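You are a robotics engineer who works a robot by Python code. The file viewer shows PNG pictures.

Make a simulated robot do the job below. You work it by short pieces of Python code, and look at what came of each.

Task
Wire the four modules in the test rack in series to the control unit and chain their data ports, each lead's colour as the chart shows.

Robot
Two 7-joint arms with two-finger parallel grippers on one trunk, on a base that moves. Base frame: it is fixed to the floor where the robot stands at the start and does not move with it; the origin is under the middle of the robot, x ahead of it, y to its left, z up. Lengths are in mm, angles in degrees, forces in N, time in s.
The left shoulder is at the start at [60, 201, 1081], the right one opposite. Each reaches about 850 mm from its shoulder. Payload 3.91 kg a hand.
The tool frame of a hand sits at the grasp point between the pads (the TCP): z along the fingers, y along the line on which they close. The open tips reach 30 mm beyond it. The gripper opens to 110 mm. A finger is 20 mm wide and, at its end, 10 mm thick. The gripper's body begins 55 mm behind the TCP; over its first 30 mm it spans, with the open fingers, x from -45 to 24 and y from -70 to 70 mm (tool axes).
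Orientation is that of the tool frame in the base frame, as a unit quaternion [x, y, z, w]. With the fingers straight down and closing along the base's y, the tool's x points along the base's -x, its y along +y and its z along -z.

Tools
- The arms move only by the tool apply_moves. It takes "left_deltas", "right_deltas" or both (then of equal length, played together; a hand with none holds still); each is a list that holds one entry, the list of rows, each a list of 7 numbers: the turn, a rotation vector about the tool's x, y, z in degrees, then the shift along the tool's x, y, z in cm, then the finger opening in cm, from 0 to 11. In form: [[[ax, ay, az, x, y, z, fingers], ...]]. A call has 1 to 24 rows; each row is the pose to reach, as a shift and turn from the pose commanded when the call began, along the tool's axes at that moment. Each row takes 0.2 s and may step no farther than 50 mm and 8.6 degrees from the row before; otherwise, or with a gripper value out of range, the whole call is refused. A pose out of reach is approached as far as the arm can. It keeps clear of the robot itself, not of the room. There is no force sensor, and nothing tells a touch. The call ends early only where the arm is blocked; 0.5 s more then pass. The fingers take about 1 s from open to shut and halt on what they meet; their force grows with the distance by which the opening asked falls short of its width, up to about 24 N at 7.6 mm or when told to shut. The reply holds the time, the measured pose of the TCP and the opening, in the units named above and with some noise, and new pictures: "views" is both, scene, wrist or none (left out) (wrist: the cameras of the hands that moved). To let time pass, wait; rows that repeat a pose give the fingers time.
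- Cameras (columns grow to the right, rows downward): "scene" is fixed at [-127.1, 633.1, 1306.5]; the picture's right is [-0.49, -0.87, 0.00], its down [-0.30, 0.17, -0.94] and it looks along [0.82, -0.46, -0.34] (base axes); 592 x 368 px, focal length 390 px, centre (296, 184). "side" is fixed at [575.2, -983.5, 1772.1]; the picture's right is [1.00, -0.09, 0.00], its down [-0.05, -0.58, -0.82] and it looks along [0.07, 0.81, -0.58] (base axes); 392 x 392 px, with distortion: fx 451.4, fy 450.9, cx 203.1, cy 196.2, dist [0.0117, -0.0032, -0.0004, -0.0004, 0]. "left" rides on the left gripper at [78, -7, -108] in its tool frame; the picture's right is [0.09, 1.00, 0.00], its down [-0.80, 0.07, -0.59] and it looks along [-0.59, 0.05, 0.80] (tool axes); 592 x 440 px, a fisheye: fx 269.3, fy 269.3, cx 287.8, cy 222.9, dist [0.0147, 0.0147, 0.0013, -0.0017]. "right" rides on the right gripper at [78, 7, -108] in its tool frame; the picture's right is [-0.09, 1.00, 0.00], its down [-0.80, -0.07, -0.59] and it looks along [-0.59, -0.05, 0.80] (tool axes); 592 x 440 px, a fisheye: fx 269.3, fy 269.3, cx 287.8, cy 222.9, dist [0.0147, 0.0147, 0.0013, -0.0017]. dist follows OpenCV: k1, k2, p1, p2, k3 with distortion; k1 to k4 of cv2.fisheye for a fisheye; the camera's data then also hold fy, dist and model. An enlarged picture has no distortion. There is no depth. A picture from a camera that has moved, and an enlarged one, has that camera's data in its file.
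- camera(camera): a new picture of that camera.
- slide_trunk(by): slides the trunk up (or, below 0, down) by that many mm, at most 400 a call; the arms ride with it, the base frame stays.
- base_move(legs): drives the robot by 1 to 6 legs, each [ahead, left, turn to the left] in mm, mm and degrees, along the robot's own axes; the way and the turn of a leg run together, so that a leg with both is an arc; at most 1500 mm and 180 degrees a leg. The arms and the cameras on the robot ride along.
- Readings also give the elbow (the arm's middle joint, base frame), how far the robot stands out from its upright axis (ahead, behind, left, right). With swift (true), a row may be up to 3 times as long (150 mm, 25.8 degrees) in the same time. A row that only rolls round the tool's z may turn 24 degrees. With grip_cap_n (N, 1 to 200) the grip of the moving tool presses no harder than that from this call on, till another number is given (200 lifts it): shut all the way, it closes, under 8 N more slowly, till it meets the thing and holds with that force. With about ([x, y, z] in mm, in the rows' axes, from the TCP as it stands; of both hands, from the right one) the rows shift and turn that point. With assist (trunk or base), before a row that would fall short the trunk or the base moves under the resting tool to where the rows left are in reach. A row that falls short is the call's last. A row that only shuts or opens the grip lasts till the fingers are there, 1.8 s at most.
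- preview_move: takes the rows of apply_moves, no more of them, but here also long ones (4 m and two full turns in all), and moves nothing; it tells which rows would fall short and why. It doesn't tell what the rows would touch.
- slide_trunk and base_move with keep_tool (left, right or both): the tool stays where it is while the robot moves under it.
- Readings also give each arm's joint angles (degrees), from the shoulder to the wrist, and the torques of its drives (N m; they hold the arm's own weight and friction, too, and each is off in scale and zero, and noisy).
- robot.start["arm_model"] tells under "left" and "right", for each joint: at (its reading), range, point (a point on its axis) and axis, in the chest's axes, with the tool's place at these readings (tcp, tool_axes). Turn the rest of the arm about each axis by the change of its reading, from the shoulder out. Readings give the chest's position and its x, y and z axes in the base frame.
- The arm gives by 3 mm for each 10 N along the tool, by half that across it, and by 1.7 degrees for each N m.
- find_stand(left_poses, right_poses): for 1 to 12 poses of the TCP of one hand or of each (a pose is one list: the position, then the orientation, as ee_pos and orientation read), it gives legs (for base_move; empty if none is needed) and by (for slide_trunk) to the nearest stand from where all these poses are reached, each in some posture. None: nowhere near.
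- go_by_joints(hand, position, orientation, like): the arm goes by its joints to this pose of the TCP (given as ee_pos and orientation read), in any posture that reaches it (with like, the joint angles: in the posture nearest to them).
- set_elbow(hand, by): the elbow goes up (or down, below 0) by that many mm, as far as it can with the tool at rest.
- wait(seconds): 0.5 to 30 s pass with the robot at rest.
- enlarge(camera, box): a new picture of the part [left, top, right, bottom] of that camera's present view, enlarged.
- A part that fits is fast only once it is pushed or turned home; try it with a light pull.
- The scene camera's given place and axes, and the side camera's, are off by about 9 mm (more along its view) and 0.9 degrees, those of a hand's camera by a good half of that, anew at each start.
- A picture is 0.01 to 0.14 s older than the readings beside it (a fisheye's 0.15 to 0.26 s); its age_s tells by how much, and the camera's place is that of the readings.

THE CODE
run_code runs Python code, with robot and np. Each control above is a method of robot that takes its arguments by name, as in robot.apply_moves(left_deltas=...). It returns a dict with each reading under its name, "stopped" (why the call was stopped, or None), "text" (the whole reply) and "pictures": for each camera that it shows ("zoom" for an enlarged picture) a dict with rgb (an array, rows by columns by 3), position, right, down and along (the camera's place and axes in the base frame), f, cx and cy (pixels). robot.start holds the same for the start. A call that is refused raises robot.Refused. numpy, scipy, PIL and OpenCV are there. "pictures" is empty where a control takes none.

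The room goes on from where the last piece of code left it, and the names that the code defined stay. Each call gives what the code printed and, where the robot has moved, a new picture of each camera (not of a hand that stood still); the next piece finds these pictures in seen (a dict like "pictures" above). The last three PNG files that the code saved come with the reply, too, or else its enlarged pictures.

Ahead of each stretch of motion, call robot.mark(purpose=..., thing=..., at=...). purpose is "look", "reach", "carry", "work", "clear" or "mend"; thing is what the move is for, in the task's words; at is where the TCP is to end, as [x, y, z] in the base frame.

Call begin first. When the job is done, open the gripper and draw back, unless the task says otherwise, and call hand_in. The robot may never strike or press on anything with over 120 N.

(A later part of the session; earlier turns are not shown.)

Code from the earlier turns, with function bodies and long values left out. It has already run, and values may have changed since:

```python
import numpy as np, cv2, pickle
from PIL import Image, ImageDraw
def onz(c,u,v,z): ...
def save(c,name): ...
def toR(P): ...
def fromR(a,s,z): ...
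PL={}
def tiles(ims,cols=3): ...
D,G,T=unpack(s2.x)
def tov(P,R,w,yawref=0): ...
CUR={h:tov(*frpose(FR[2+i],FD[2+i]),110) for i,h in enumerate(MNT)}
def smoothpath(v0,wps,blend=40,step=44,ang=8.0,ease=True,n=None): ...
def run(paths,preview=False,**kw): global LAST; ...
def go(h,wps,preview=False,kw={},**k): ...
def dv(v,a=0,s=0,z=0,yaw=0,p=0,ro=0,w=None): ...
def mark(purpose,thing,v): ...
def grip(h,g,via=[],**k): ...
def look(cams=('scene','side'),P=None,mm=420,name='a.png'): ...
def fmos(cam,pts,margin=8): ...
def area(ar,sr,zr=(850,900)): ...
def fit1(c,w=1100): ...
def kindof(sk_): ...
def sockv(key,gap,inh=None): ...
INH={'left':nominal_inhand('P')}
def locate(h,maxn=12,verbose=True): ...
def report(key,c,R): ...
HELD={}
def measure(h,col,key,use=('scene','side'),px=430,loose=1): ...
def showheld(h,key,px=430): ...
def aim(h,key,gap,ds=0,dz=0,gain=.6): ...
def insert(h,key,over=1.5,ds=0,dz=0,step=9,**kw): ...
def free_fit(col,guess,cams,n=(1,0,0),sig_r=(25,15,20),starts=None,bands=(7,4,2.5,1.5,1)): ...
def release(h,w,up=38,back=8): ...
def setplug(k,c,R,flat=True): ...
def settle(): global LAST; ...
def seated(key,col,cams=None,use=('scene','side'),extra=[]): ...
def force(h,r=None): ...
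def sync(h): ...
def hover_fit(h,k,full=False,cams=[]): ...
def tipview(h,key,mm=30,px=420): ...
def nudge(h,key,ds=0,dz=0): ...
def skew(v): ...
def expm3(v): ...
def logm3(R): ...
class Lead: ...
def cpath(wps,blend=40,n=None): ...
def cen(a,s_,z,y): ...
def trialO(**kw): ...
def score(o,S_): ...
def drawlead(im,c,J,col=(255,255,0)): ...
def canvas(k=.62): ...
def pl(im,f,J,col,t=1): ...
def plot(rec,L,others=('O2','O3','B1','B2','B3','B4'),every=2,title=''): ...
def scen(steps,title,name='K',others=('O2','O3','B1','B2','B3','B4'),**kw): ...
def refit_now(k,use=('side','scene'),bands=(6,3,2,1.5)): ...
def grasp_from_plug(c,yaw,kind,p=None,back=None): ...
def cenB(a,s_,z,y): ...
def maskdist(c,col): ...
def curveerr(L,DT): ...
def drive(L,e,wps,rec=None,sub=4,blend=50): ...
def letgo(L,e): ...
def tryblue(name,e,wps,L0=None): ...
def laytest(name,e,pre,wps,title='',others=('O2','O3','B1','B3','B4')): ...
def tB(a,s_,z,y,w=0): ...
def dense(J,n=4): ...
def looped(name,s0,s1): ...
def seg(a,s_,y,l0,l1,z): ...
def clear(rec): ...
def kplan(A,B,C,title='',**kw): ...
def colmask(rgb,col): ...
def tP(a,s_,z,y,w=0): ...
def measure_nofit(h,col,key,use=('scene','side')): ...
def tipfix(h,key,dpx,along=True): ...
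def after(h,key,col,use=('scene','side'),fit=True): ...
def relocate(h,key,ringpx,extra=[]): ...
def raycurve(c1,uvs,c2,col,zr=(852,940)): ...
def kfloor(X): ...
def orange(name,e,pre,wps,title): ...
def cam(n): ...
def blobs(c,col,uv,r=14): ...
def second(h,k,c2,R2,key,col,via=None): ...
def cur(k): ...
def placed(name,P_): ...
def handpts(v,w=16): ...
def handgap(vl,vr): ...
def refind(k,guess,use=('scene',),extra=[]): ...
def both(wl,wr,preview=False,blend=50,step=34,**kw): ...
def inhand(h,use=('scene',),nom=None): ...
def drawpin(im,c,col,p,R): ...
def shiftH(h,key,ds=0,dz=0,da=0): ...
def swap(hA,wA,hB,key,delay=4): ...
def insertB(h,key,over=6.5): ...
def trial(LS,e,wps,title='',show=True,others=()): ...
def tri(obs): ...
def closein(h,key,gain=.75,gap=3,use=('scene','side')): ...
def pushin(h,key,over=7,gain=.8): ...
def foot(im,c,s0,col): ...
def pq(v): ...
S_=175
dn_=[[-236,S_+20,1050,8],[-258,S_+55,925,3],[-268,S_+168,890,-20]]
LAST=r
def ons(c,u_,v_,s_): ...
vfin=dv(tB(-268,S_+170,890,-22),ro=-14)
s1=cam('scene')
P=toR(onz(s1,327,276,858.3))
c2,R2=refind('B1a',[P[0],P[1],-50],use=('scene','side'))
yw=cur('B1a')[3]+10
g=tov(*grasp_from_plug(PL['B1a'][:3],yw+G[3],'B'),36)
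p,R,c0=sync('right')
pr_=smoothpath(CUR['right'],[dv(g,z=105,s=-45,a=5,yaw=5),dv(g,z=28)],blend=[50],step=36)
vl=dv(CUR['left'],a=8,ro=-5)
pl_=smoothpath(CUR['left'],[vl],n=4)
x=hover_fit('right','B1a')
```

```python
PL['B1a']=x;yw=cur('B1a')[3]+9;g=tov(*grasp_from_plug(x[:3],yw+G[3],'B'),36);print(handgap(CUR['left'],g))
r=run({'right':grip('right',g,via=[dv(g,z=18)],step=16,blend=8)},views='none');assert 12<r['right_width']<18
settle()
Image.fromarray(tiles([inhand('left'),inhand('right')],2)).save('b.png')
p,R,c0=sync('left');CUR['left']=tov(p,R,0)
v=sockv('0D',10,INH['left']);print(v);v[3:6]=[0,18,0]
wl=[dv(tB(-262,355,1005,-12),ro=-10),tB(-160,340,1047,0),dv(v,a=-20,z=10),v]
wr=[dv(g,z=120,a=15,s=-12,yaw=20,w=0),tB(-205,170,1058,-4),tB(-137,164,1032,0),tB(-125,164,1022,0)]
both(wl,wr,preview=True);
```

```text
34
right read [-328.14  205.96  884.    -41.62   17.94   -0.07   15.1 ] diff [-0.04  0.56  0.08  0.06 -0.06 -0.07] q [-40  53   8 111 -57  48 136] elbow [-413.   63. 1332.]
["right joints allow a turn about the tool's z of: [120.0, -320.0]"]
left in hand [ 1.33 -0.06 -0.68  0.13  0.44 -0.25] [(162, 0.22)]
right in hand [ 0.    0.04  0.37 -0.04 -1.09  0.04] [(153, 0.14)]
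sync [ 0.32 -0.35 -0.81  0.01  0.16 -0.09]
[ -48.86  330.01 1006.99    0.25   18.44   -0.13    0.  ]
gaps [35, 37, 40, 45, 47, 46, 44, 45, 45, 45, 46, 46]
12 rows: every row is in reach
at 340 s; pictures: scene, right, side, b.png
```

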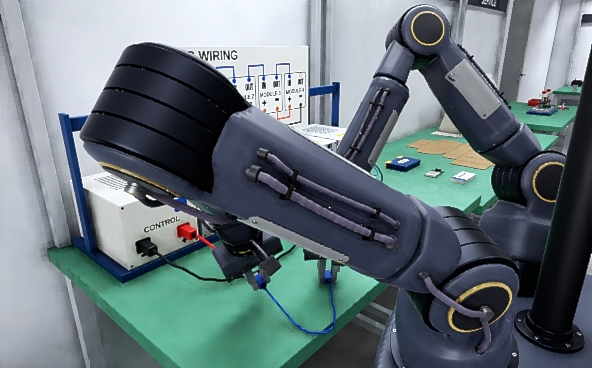

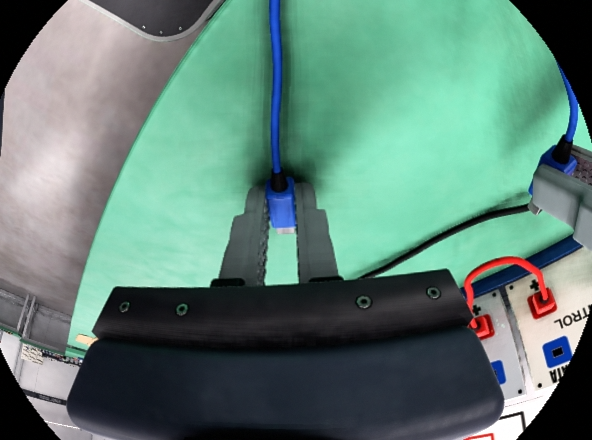

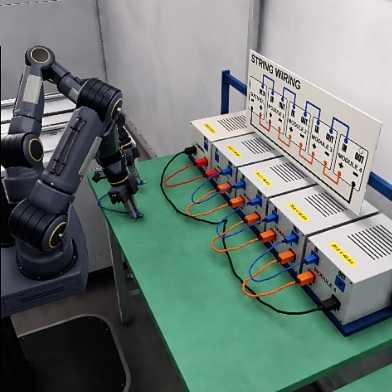

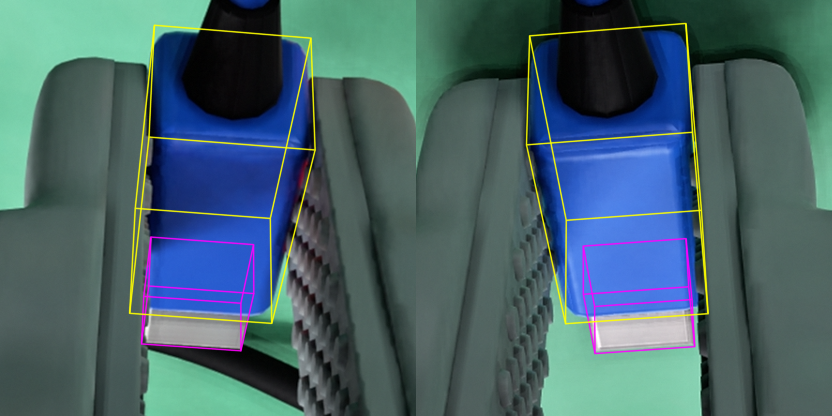

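```python
mark('carry','blue lead',v)
r=both(wl,wr,views='none');settle()
measure_nofit('left','B','0D')
```

```text
gaps [35, 37, 40, 45, 47, 46, 44, 45, 45, 45, 46, 46]
left read [ -47.52  328.35 1005.9    -0.32   17.87    0.07   15.  ] diff [ 1.33 -1.66 -1.09 -0.32 -0.13  0.07] q [ 14  52  44  73 -64  66  38] elbow [-365.  506. 1254.]
right read [-135.68  162.98 1048.7    -0.47   18.17    0.4    15.1 ] diff [-0.68 -1.02  1.1  -0.47  0.17  0.4 ] q [-16  42  22  82 -48  61  54] elbow [-404.  -57. 1339.]
["left joints allow a turn about the tool's z of: [210.0, -140.0]", "right joints allow a turn about the tool's z of: [180.0, -230.0]"]
locate ['0D', '1I', '0BR', '1BL'] shift [ 1.54 -1.56 -0.68 -0.28 -0.06  0.13] rms 0.38
0D: tip a,s,z [-8.7  -1.79 -1.02]  yaw -0.52 nose-down 0.50 roll 0.26
at 344 s; pictures: scene, right, left, side, a.png, c.png
```

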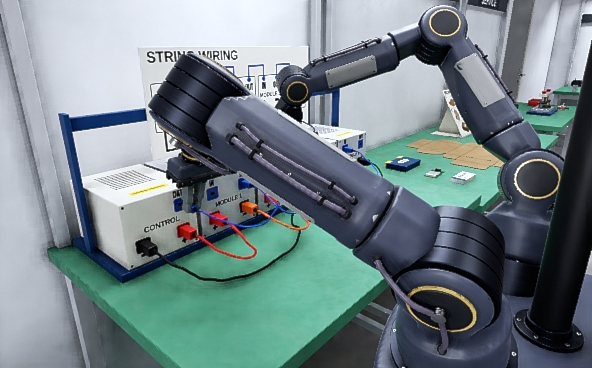

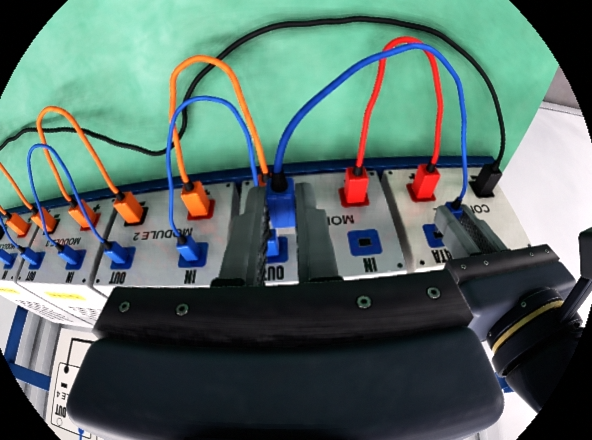

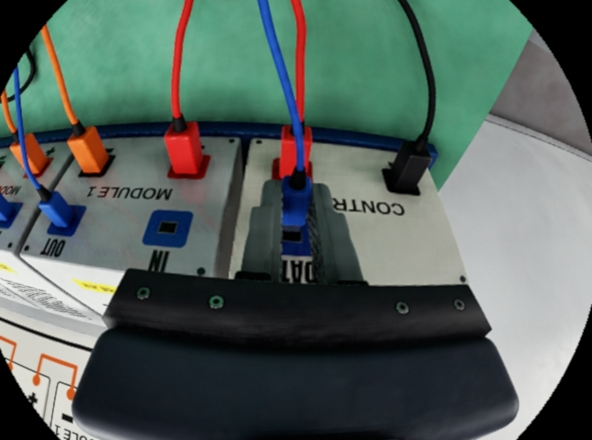

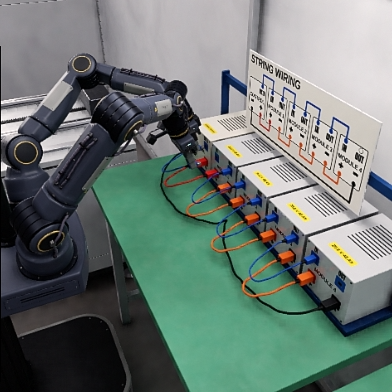

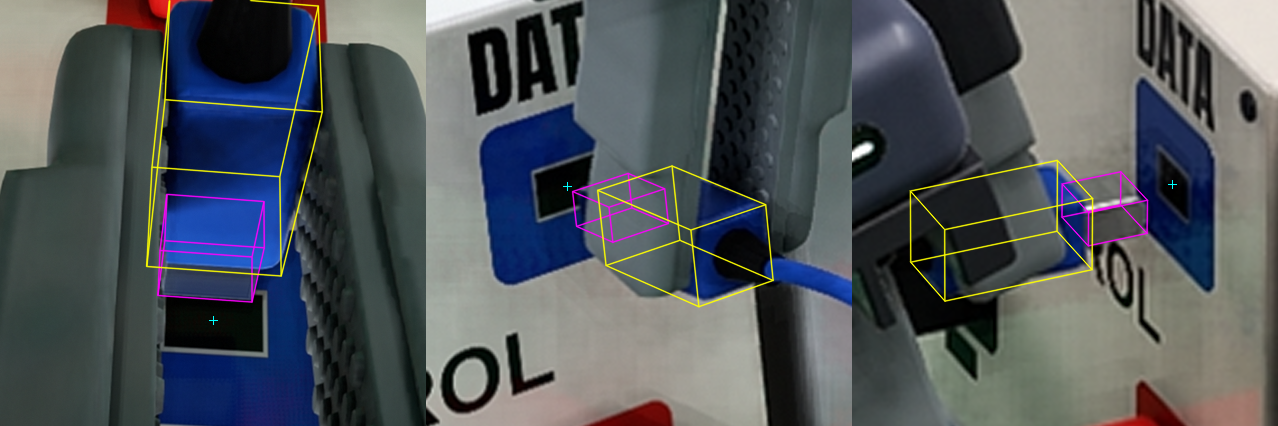

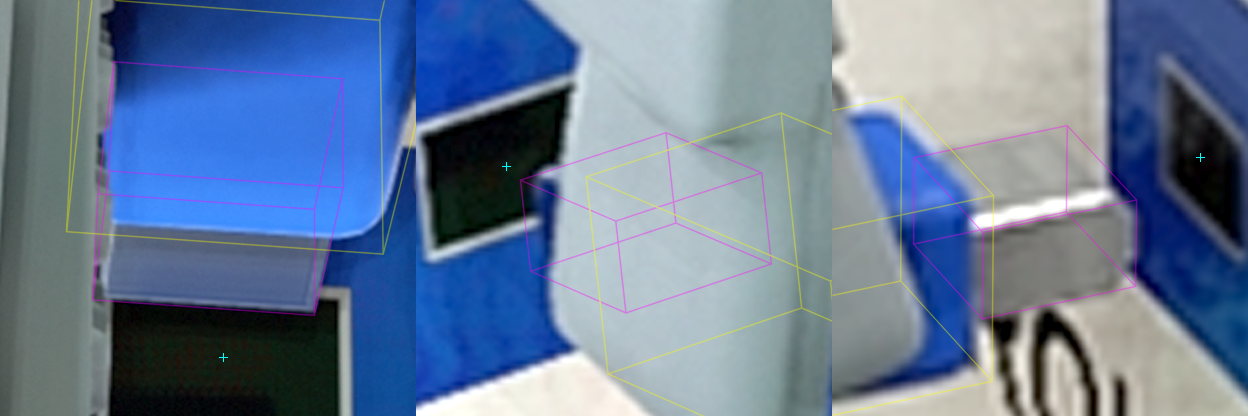

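```python
shiftH('left','0D',0,.3,-.3)
closein('left','0D',gain=.8,gap=3.2)
```

```text
0D: tip a,s,z [-9.   -1.79 -0.72]  yaw -0.52 nose-down 0.50 roll 0.26
left read [ -44.72  332.86 1006.2     0.13   18.07   -0.27   15.  ] diff [-3.05  3.09 -0.53  0.09 -0.17 -0.25] q [ 14  52  44  72 -64  66  38] elbow [-364.  509. 1257.]
["left joints allow a turn about the tool's z of: [210.0, -140.0]"]
locate ['1I', '0BR', '1BL'] shift [-0.7   1.8  -0.38  0.07 -0.16 -0.26] rms 0.39
0D: tip a,s,z [-3.97  1.4  -0.59]  yaw -0.14 nose-down 0.36 roll -0.16
at 346 s; pictures: scene, left, side, a.png, c.png
```

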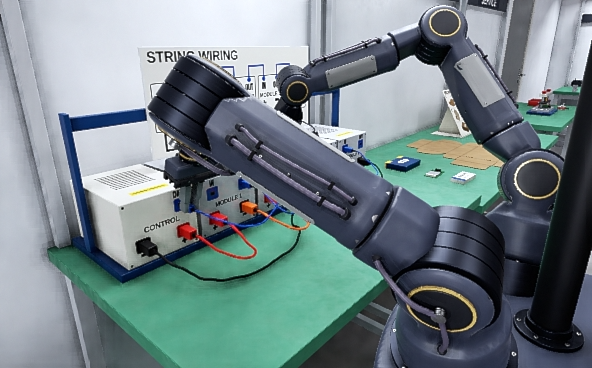

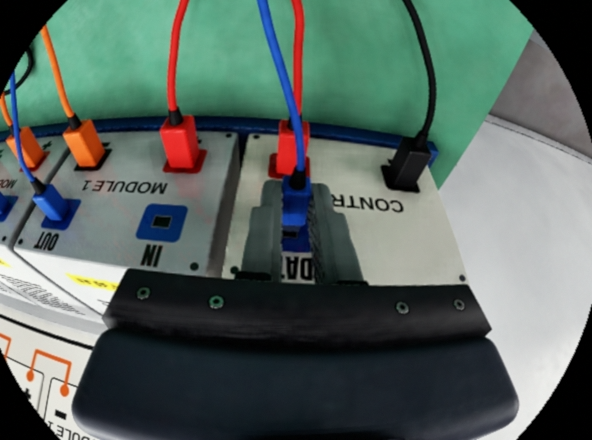

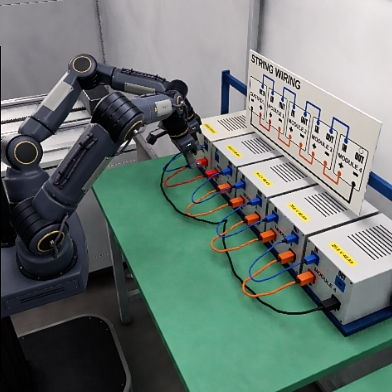

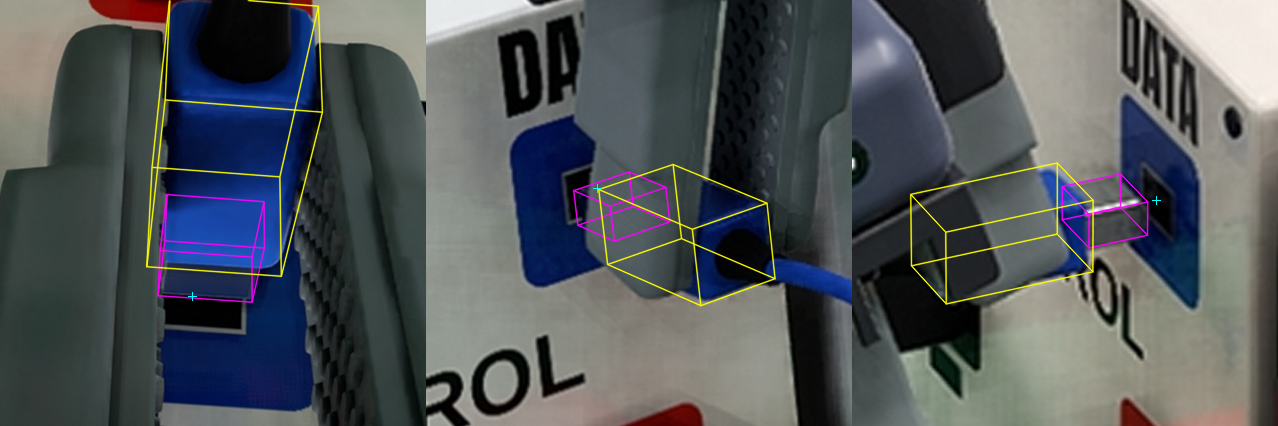

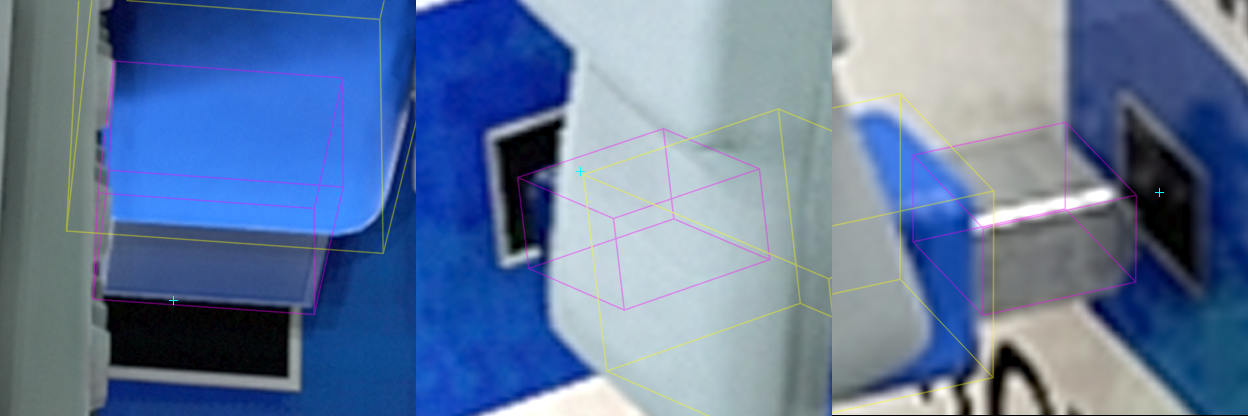

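```python
h='left';H=HELD[h];CUR[h]=tov(H['p'],H['R'],0);a=dv(aim(h,'0D',2),s=.35);b=dv(aim(h,'0D',-4.5),s=.35)
r=run({h:np.vstack([[a],smoothpath(a,[b],step=2.4,ease=False)])},views='none');print(LAST['left_joint torques']);settle()
measure_nofit('left','B','0D')
```

```text
left read [ -35.72  330.99 1004.6     0.14   18.09   -0.16   15.  ] diff [-1.73  0.56 -2.19 -0.05 -0.2   0.03] q [ 13  53  43  69 -64  66  37] elbow [-361.  501. 1252.]
["left joints allow a turn about the tool's z of: [210.0, -140.0]"]
[-7.9, -17.24, 6.0, -4.99, -0.56, -0.78, -0.03]
locate ['1TL', '1I', '0TL', '0BR', '1BL'] shift [-0.66 -0.23 -0.23 -0.02 -0.05  0.15] rms 0.46
0D: tip a,s,z [ 3.82  0.18 -0.26]  yaw -0.07 nose-down 0.19 roll 0.09
at 347 s; pictures: scene, left, side, a.png, c.png
```

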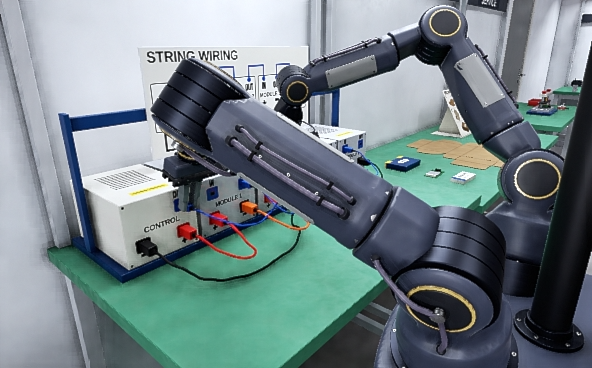

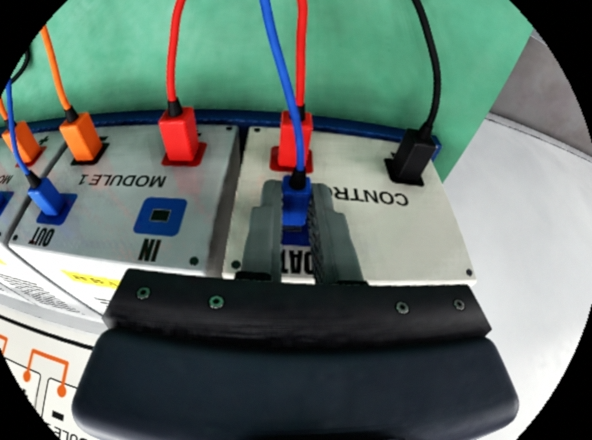

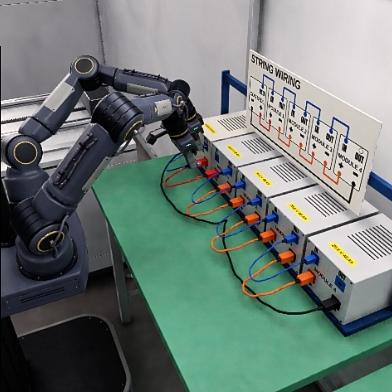

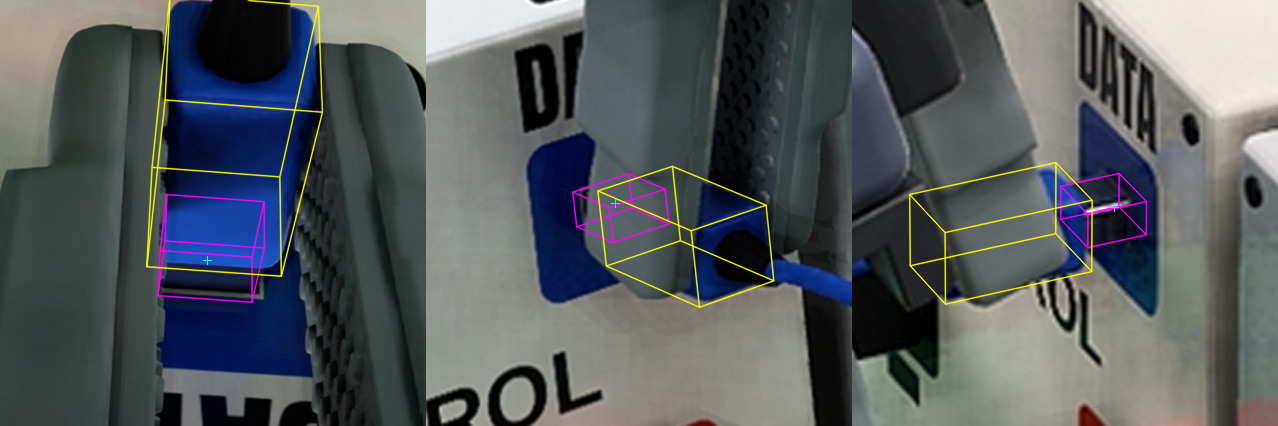

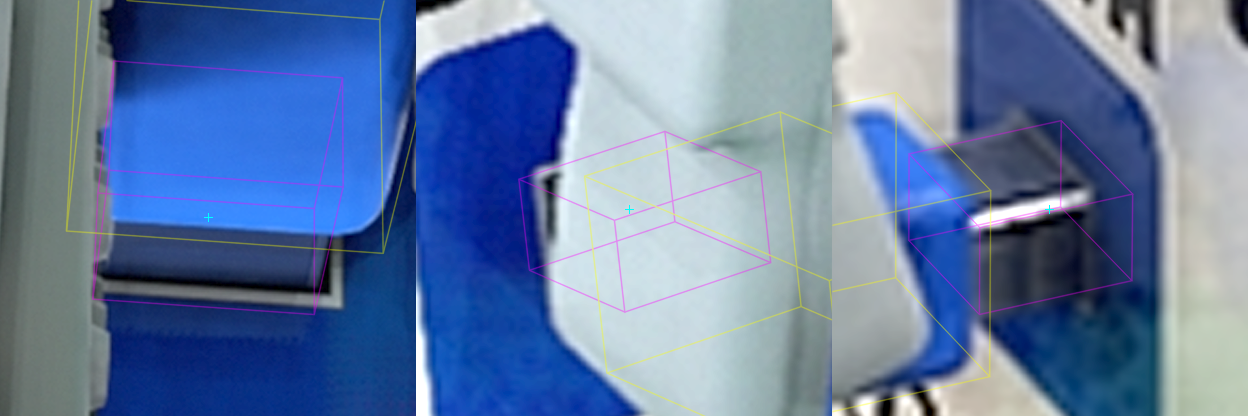

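```python
b=dv(CUR['left'],a=15)
r=run({'left':smoothpath(CUR['left'],[b],step=4.5)},views='none');print(LAST['left_joint torques']);settle()
after('left','0D','B')
```

```text
left read [ -24.88  330.36 1006.4     0.14   17.41   -0.04   15.  ] diff [-5.9  -0.06 -0.39 -0.05 -0.89  0.15] q [ 12  55  42  65 -63  68  35] elbow [-351.  494. 1243.]
["left joints allow a turn about the tool's z of: [210.0, -190.0]"]
[-7.91, -18.18, 6.04, -8.1, -1.78, -3.34, -0.11]
locate ['0TR', '1TL', '1I', '0TL', '0BR', '1BL'] shift [-5.89 -0.46  0.19  0.02 -0.85  0.31] rms 0.71
0D: tip a,s,z [13.22  0.05 -0.38]  yaw -0.03 nose-down 1.00 roll 0.25
at 349 s; pictures: scene, left, side, b.png
```

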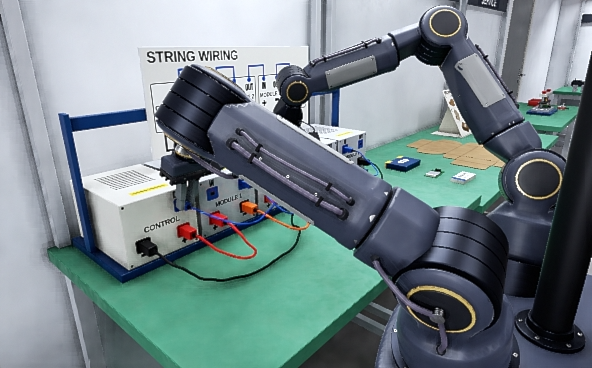

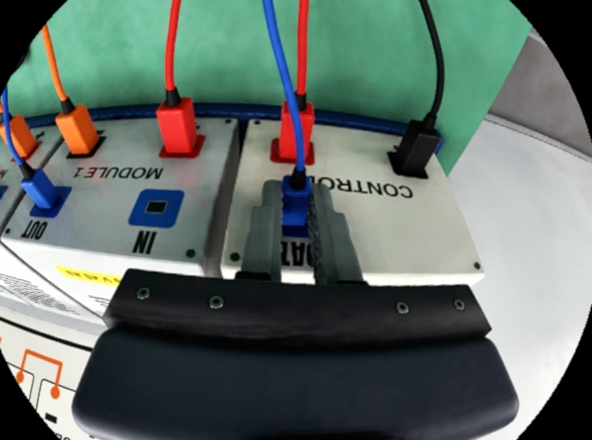

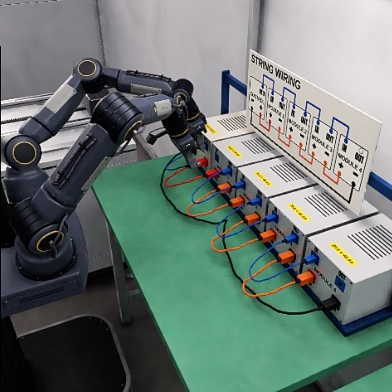

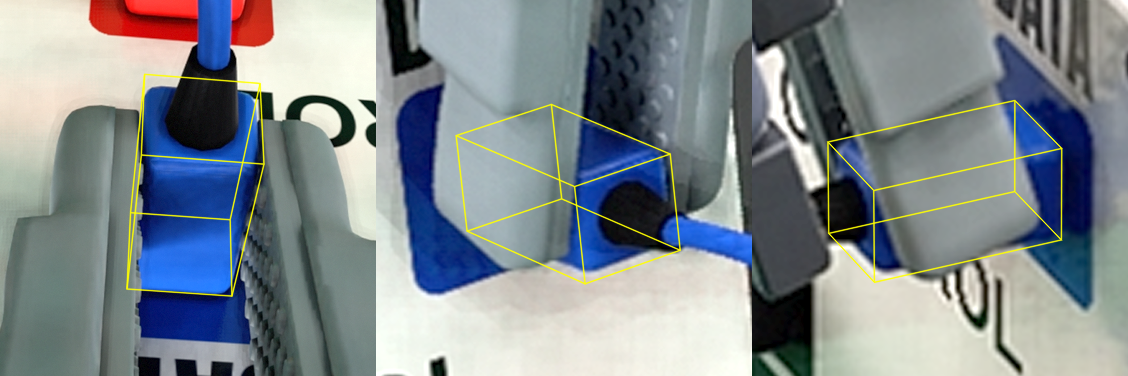

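```python
swap('left',[[-120,365,1090,-5,18,0,50],[-280,410,1170,-10,18,0,90]],'right','1I')
```

```text
sync [-0.3  -0.5   0.49 -0.26  0.08  0.31]
gaps [61, 61, 60, 59, 62, 56, 62, 72, 96, 126, 141]
left read [-282.48  407.87 1169.8    -9.68   18.13   -0.     90.  ] diff [-2.48 -2.13 -0.2   0.32  0.13 -0.  ] q [ 56 -10  59 104 -10  64  -6] elbow [-652.  440. 1409.]
right read [ -45.43  238.36 1006.6     0.02   17.97   -0.12   15.1 ] diff [ 0.42 -1.53  0.37  0.02 -0.03 -0.12] q [-21  65  21  50 -50  68  46] elbow [-336.   30. 1252.]
["left joints allow a turn about the tool's z of: [170.0, -250.0]", "right joints allow a turn about the tool's z of: [150.0, -220.0]"]
locate ['1BL', '0BR'] shift [-0.02 -3.04  0.63  0.07 -0.05 -0.07] rms 0.74
1I: tip a,s,z [-8.57 -3.01  1.3 ]  yaw 0.11 nose-down -1.04 roll -0.11
at 353 s; pictures: scene, right, left, side, a.png, c.png
```

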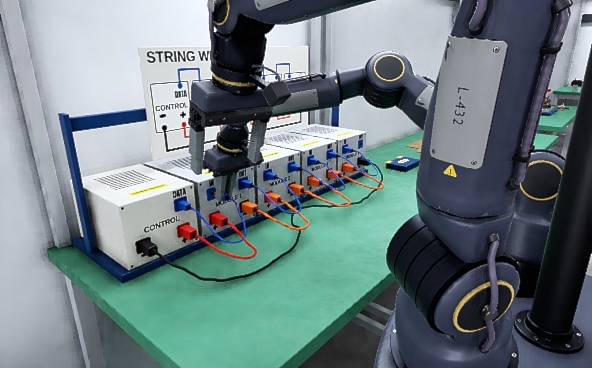

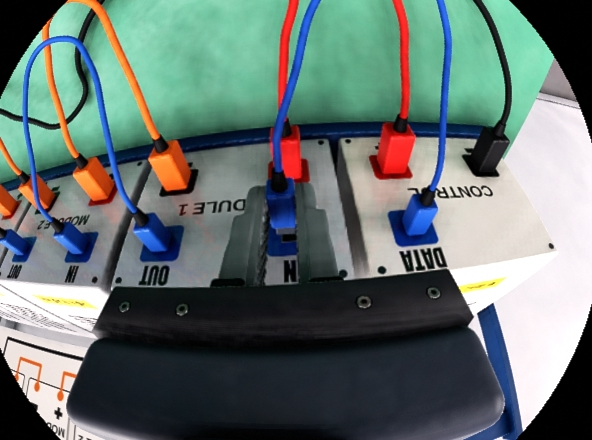

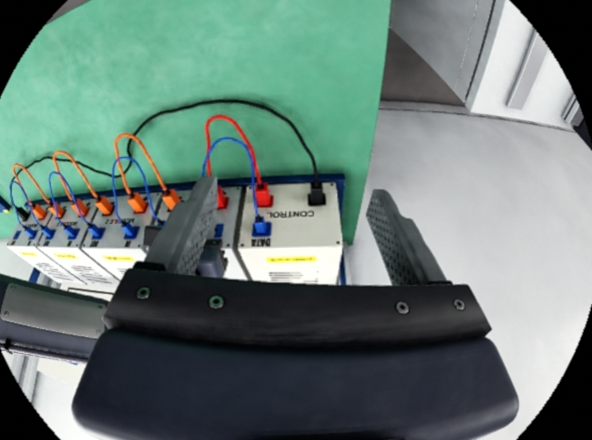

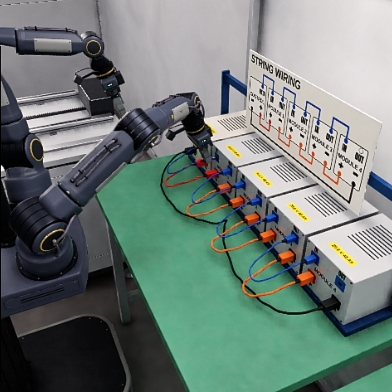

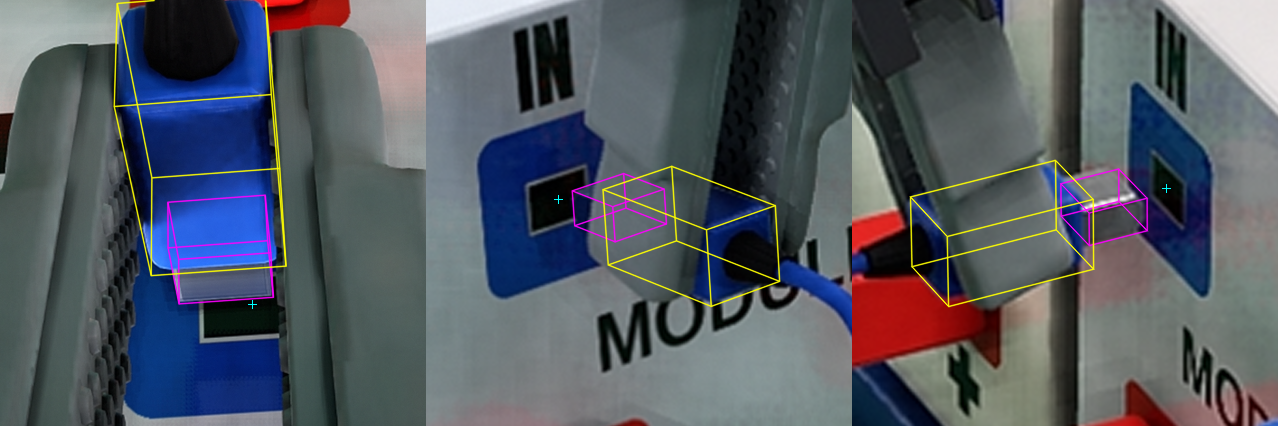

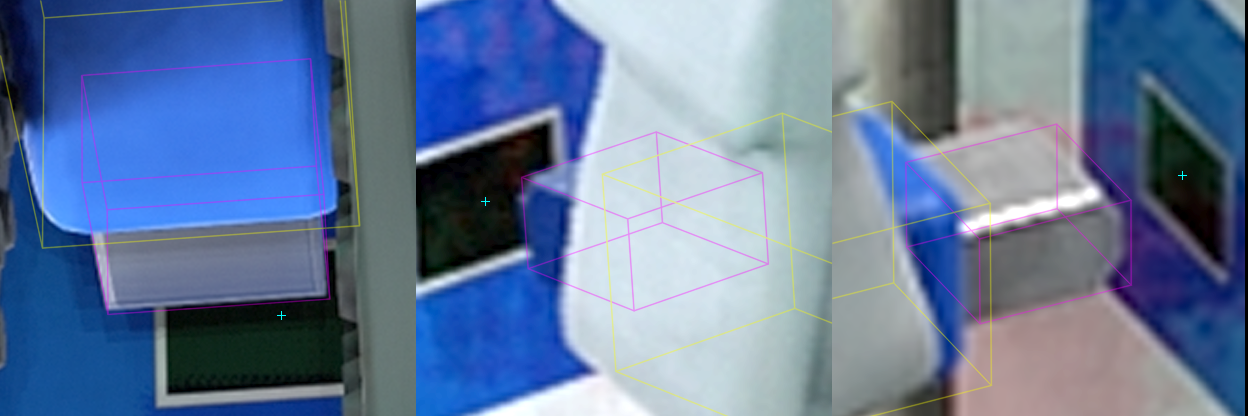

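```python
shiftH('right','1I',0,.45,-.9)
closein('right','1I',gain=.85,gap=3.2)
```

```text
1I: tip a,s,z [-9.47 -3.01  1.75]  yaw 0.11 nose-down -1.04 roll -0.11
right read [ -39.76  241.09 1003.7     0.22   17.14   -0.12   15.1 ] diff [-0.43  1.67 -2.01  0.22 -0.18 -0.12] q [-22  67  22  46 -49  70  45] elbow [-335.   35. 1242.]
["right joints allow a turn about the tool's z of: [140.0, -220.0]"]
locate ['1BL', '0BR'] shift [-0.55  0.88 -0.77  0.05 -0.06 -0.06] rms 0.11
1I: tip a,s,z [-3.78  0.43 -0.61]  yaw 0.09 nose-down -0.35 roll -0.10
at 354 s; pictures: scene, right, side, a.png, c.png
```

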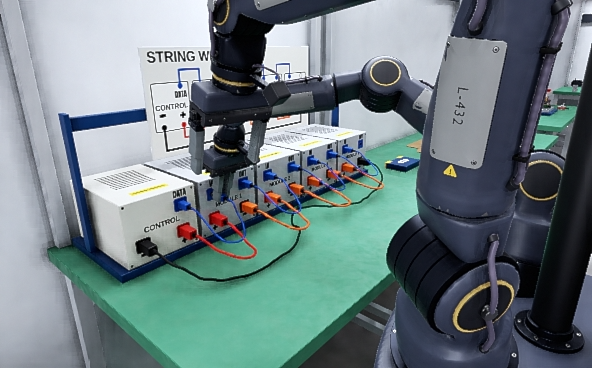

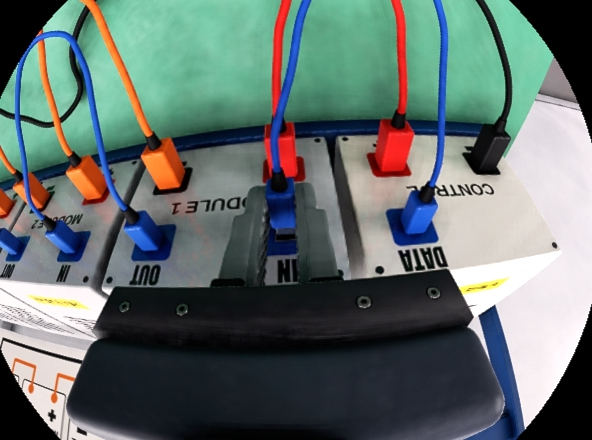

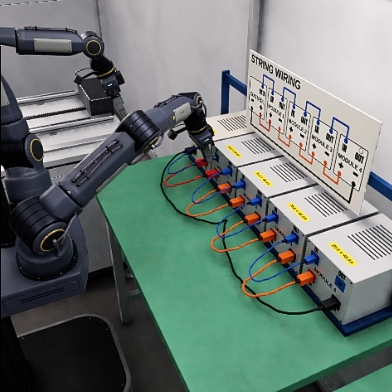

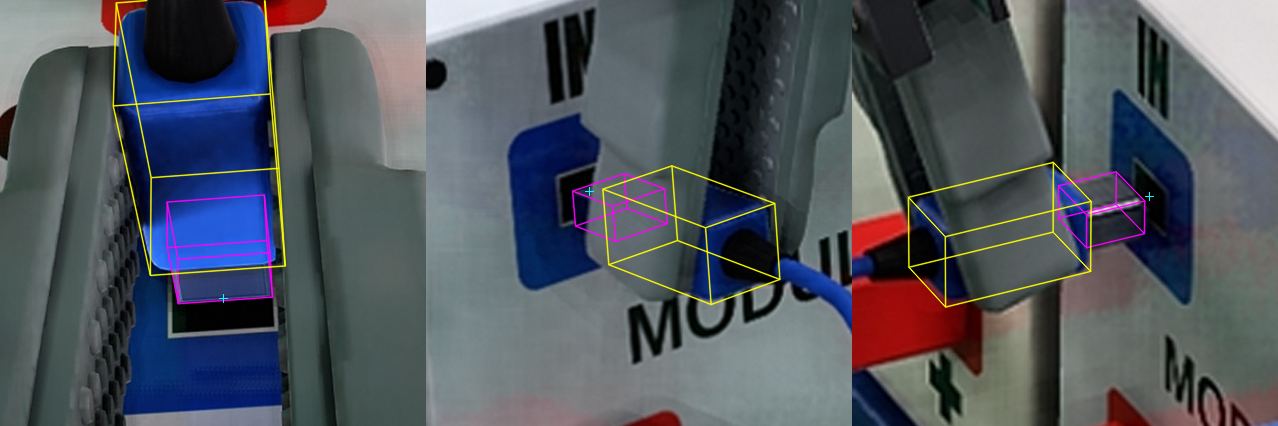

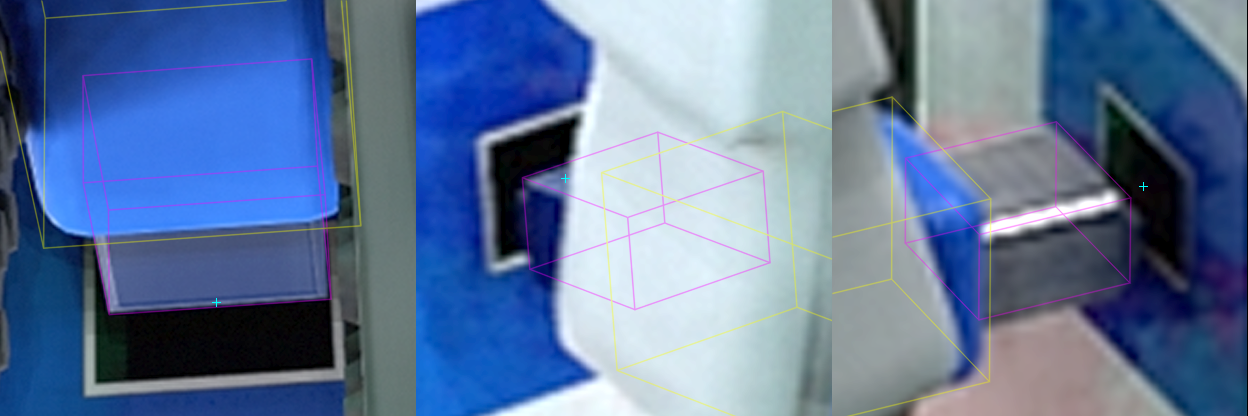

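```python
shiftH('right','1I',0,-.25,0)
pushin('right','1I',over=7.3,gain=.85)
```

```text
1I: tip a,s,z [-3.78  0.43 -0.86]  yaw 0.09 nose-down -0.35 roll -0.10
right read [ -24.51  241.21 1006.     -0.07   16.14   -0.49   15.1 ] diff [-7.8   1.27  0.22 -0.07 -0.91 -0.49] q [-23  72  22  36 -48  74  40] elbow [-327.   52. 1220.]
["right joints allow a turn about the tool's z of: [140.0, -210.0]"]
[-8.24, -28.25, 1.75, -10.8, -1.6, -2.96, -0.17]
locate ['1TL', '0TR', '1TR', '2TL', '1BL', '0BR'] shift [-6.21  0.48 -0.22 -0.06 -0.86 -0.48] rms 0.65
1I: tip a,s,z [12.71  0.29 -0.91]  yaw -0.03 nose-down 0.72 roll -0.52
at 357 s; pictures: scene, right, side, b.png
```

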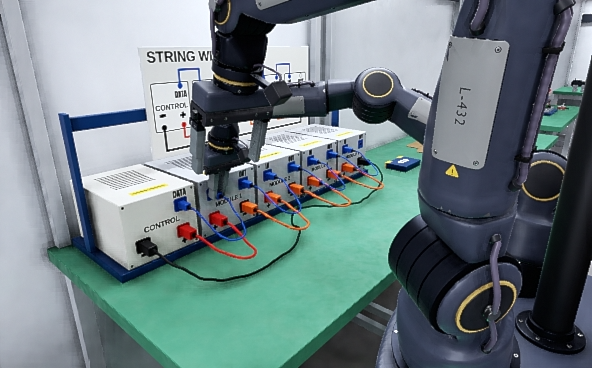

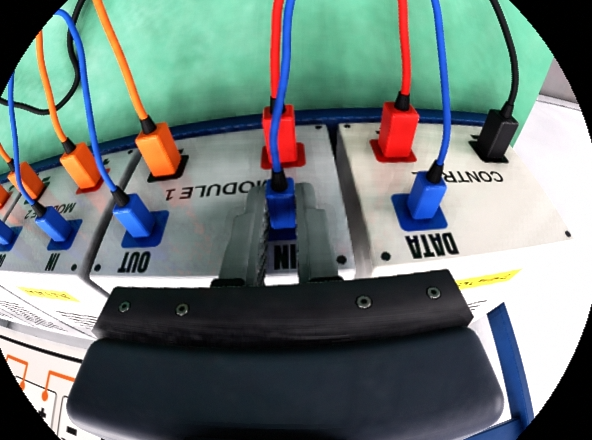

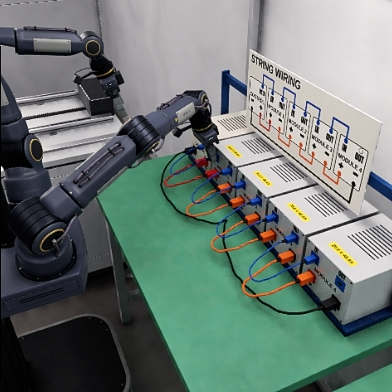

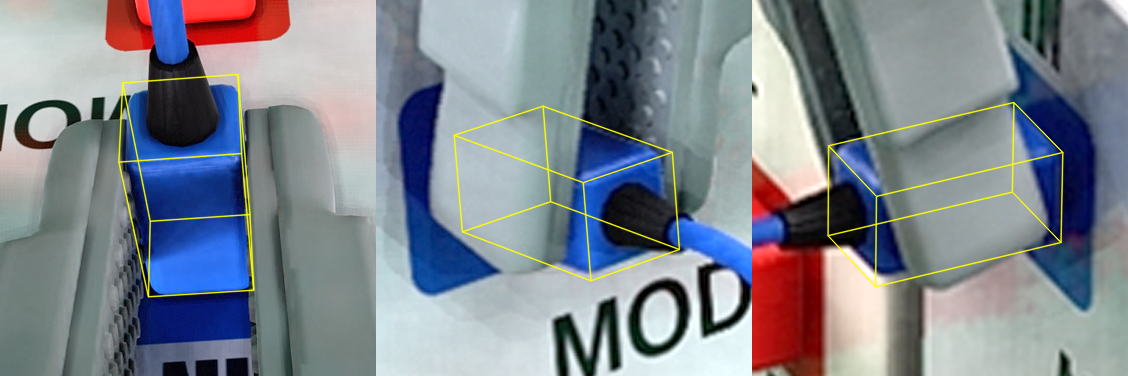

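```python
pre,o,u=release('right',30,up=32,back=10)
eR=[-290,70,1170,10,18,0,90]
mark('clear','blue lead',eR)
r=run({'right':np.vstack([pre,smoothpath(o,[u,[-125,195,1092,4,18,0,50],eR],blend=[25,50])])},views='none');settle()
```

```text
right read [-290.33   71.56 1168.5     9.88   18.28   -0.22   89.9 ] diff [-0.33  1.56 -1.5  -0.12  0.28 -0.22] q [ -6   6  31 104 -29  68  33] elbow [-592. -142. 1397.]
["right joints allow a turn about the tool's z of: [140.0, -240.0]"]
at 361 s; pictures: scene, right, side
```

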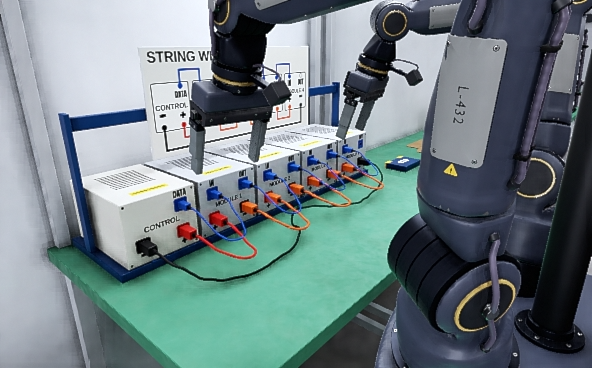

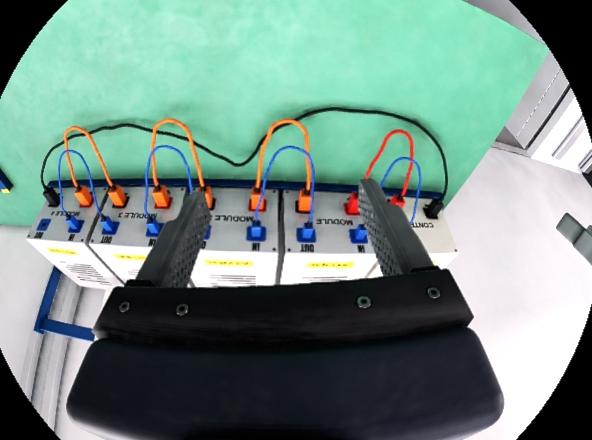

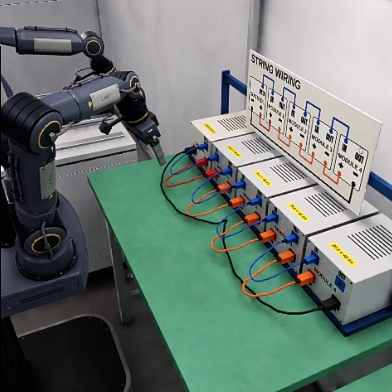

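```python
allk=[('0-','K'),('0+','R'),('1+','R'),('1-','O'),('2+','O'),('2-','O'),('3+','O'),('3-','O'),('4+','O'),('4-','K')]+[(k,'B') for k in('0D','1I','1O','2I','2O','3I','3O','4I')]
out=[]
for k,c in allk:
    try:
        im=seated(k,c)[1];im=cv2.resize(im,(300,300));cv2.putText(im,k,(5,25),0,.9,(255,255,0),2);out.append(im)
    except Exception as e:print(k,'ERR',e)
Image.fromarray(tiles(out,6)).save('b.png')
m=fit1(fmos('side',area((-200,120),(-480,480),(850,1260))),1500);save(m,'a.png')
```

```text
0- face gap -1.27 [ 0.16 -0.27 -8.11 -0.51 -0.35] [(228, 0.27), (229, 0.13)]
0+ face gap -1.06 [ 0.15 -0.31 -4.31 -0.09 -0.06] [(171, 0.28), (284, 0.1)]
1+ face gap -0.94 [-0.13  0.08 -4.29  0.19  0.38] [(161, 0.28), (259, 0.13)]
1- face gap 0.08 [-0.04  0.02 -1.12  0.36 -0.39] [(179, 0.19), (173, 0.18)]
2+ face gap 0.18 [ 0.07 -0.13  0.21 -0.12 -0.99] [(208, 0.21), (169, 0.19)]
2- face gap -0.01 [-0.08  0.12 -0.31  0.01  0.43] [(201, 0.18), (162, 0.22)]
3+ face gap 0.39 [ 0.07  0.01 -1.65  0.51 -0.62] [(175, 0.15), (218, 0.19)]
3- face gap 0.23 [ 0.17 -0.13  0.66 -0.05 -0.69] [(185, 0.17), (151, 0.24)]
4+ face gap 0.32 [-0.05 -0.22  0.8  -0.31  0.21] [(164, 0.14), (156, 0.18)]
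4- face gap -0.65 [ 0.38 -0.36  9.12 -0.39 -0.61] [(189, 0.19), (207, 0.12)]
0D face gap -0.88 [-0.14 -0.05  0.41  0.16 -0.03] [(187, 0.2), (186, 0.13)]
1I face gap -0.96 [ 0.35  0.03  0.76 -1.44 -0.04] [(193, 0.21), (182, 0.17)]
1O face gap -0.73 [ 0.    0.21  0.01 -0.14 -0.22] [(170, 0.23), (188, 0.15)]
2I face gap -0.82 [ 0.27 -0.05 -0.77 -0.83 -0.5 ] [(163, 0.19), (183, 0.19)]
2O face gap -0.86 [ 0.27  0.29  0.97  0.69 -0.4 ] [(88, 0.16), (207, 0.13)]
3I face gap -0.71 [ 0.21  0.32 -0.71 -0.07 -0.82] [(145, 0.2), (204, 0.16)]
3O face gap -0.6 [-0.02 -0.04 -1.51 -0.34 -0.49] [(124, 0.26), (223, 0.09)]
4I face gap -0.39 [-0.18  0.22 -4.33 -0.93 -0.81] [(154, 0.19), (232, 0.08)]
at 361 s; pictures: b.png, a.png
```

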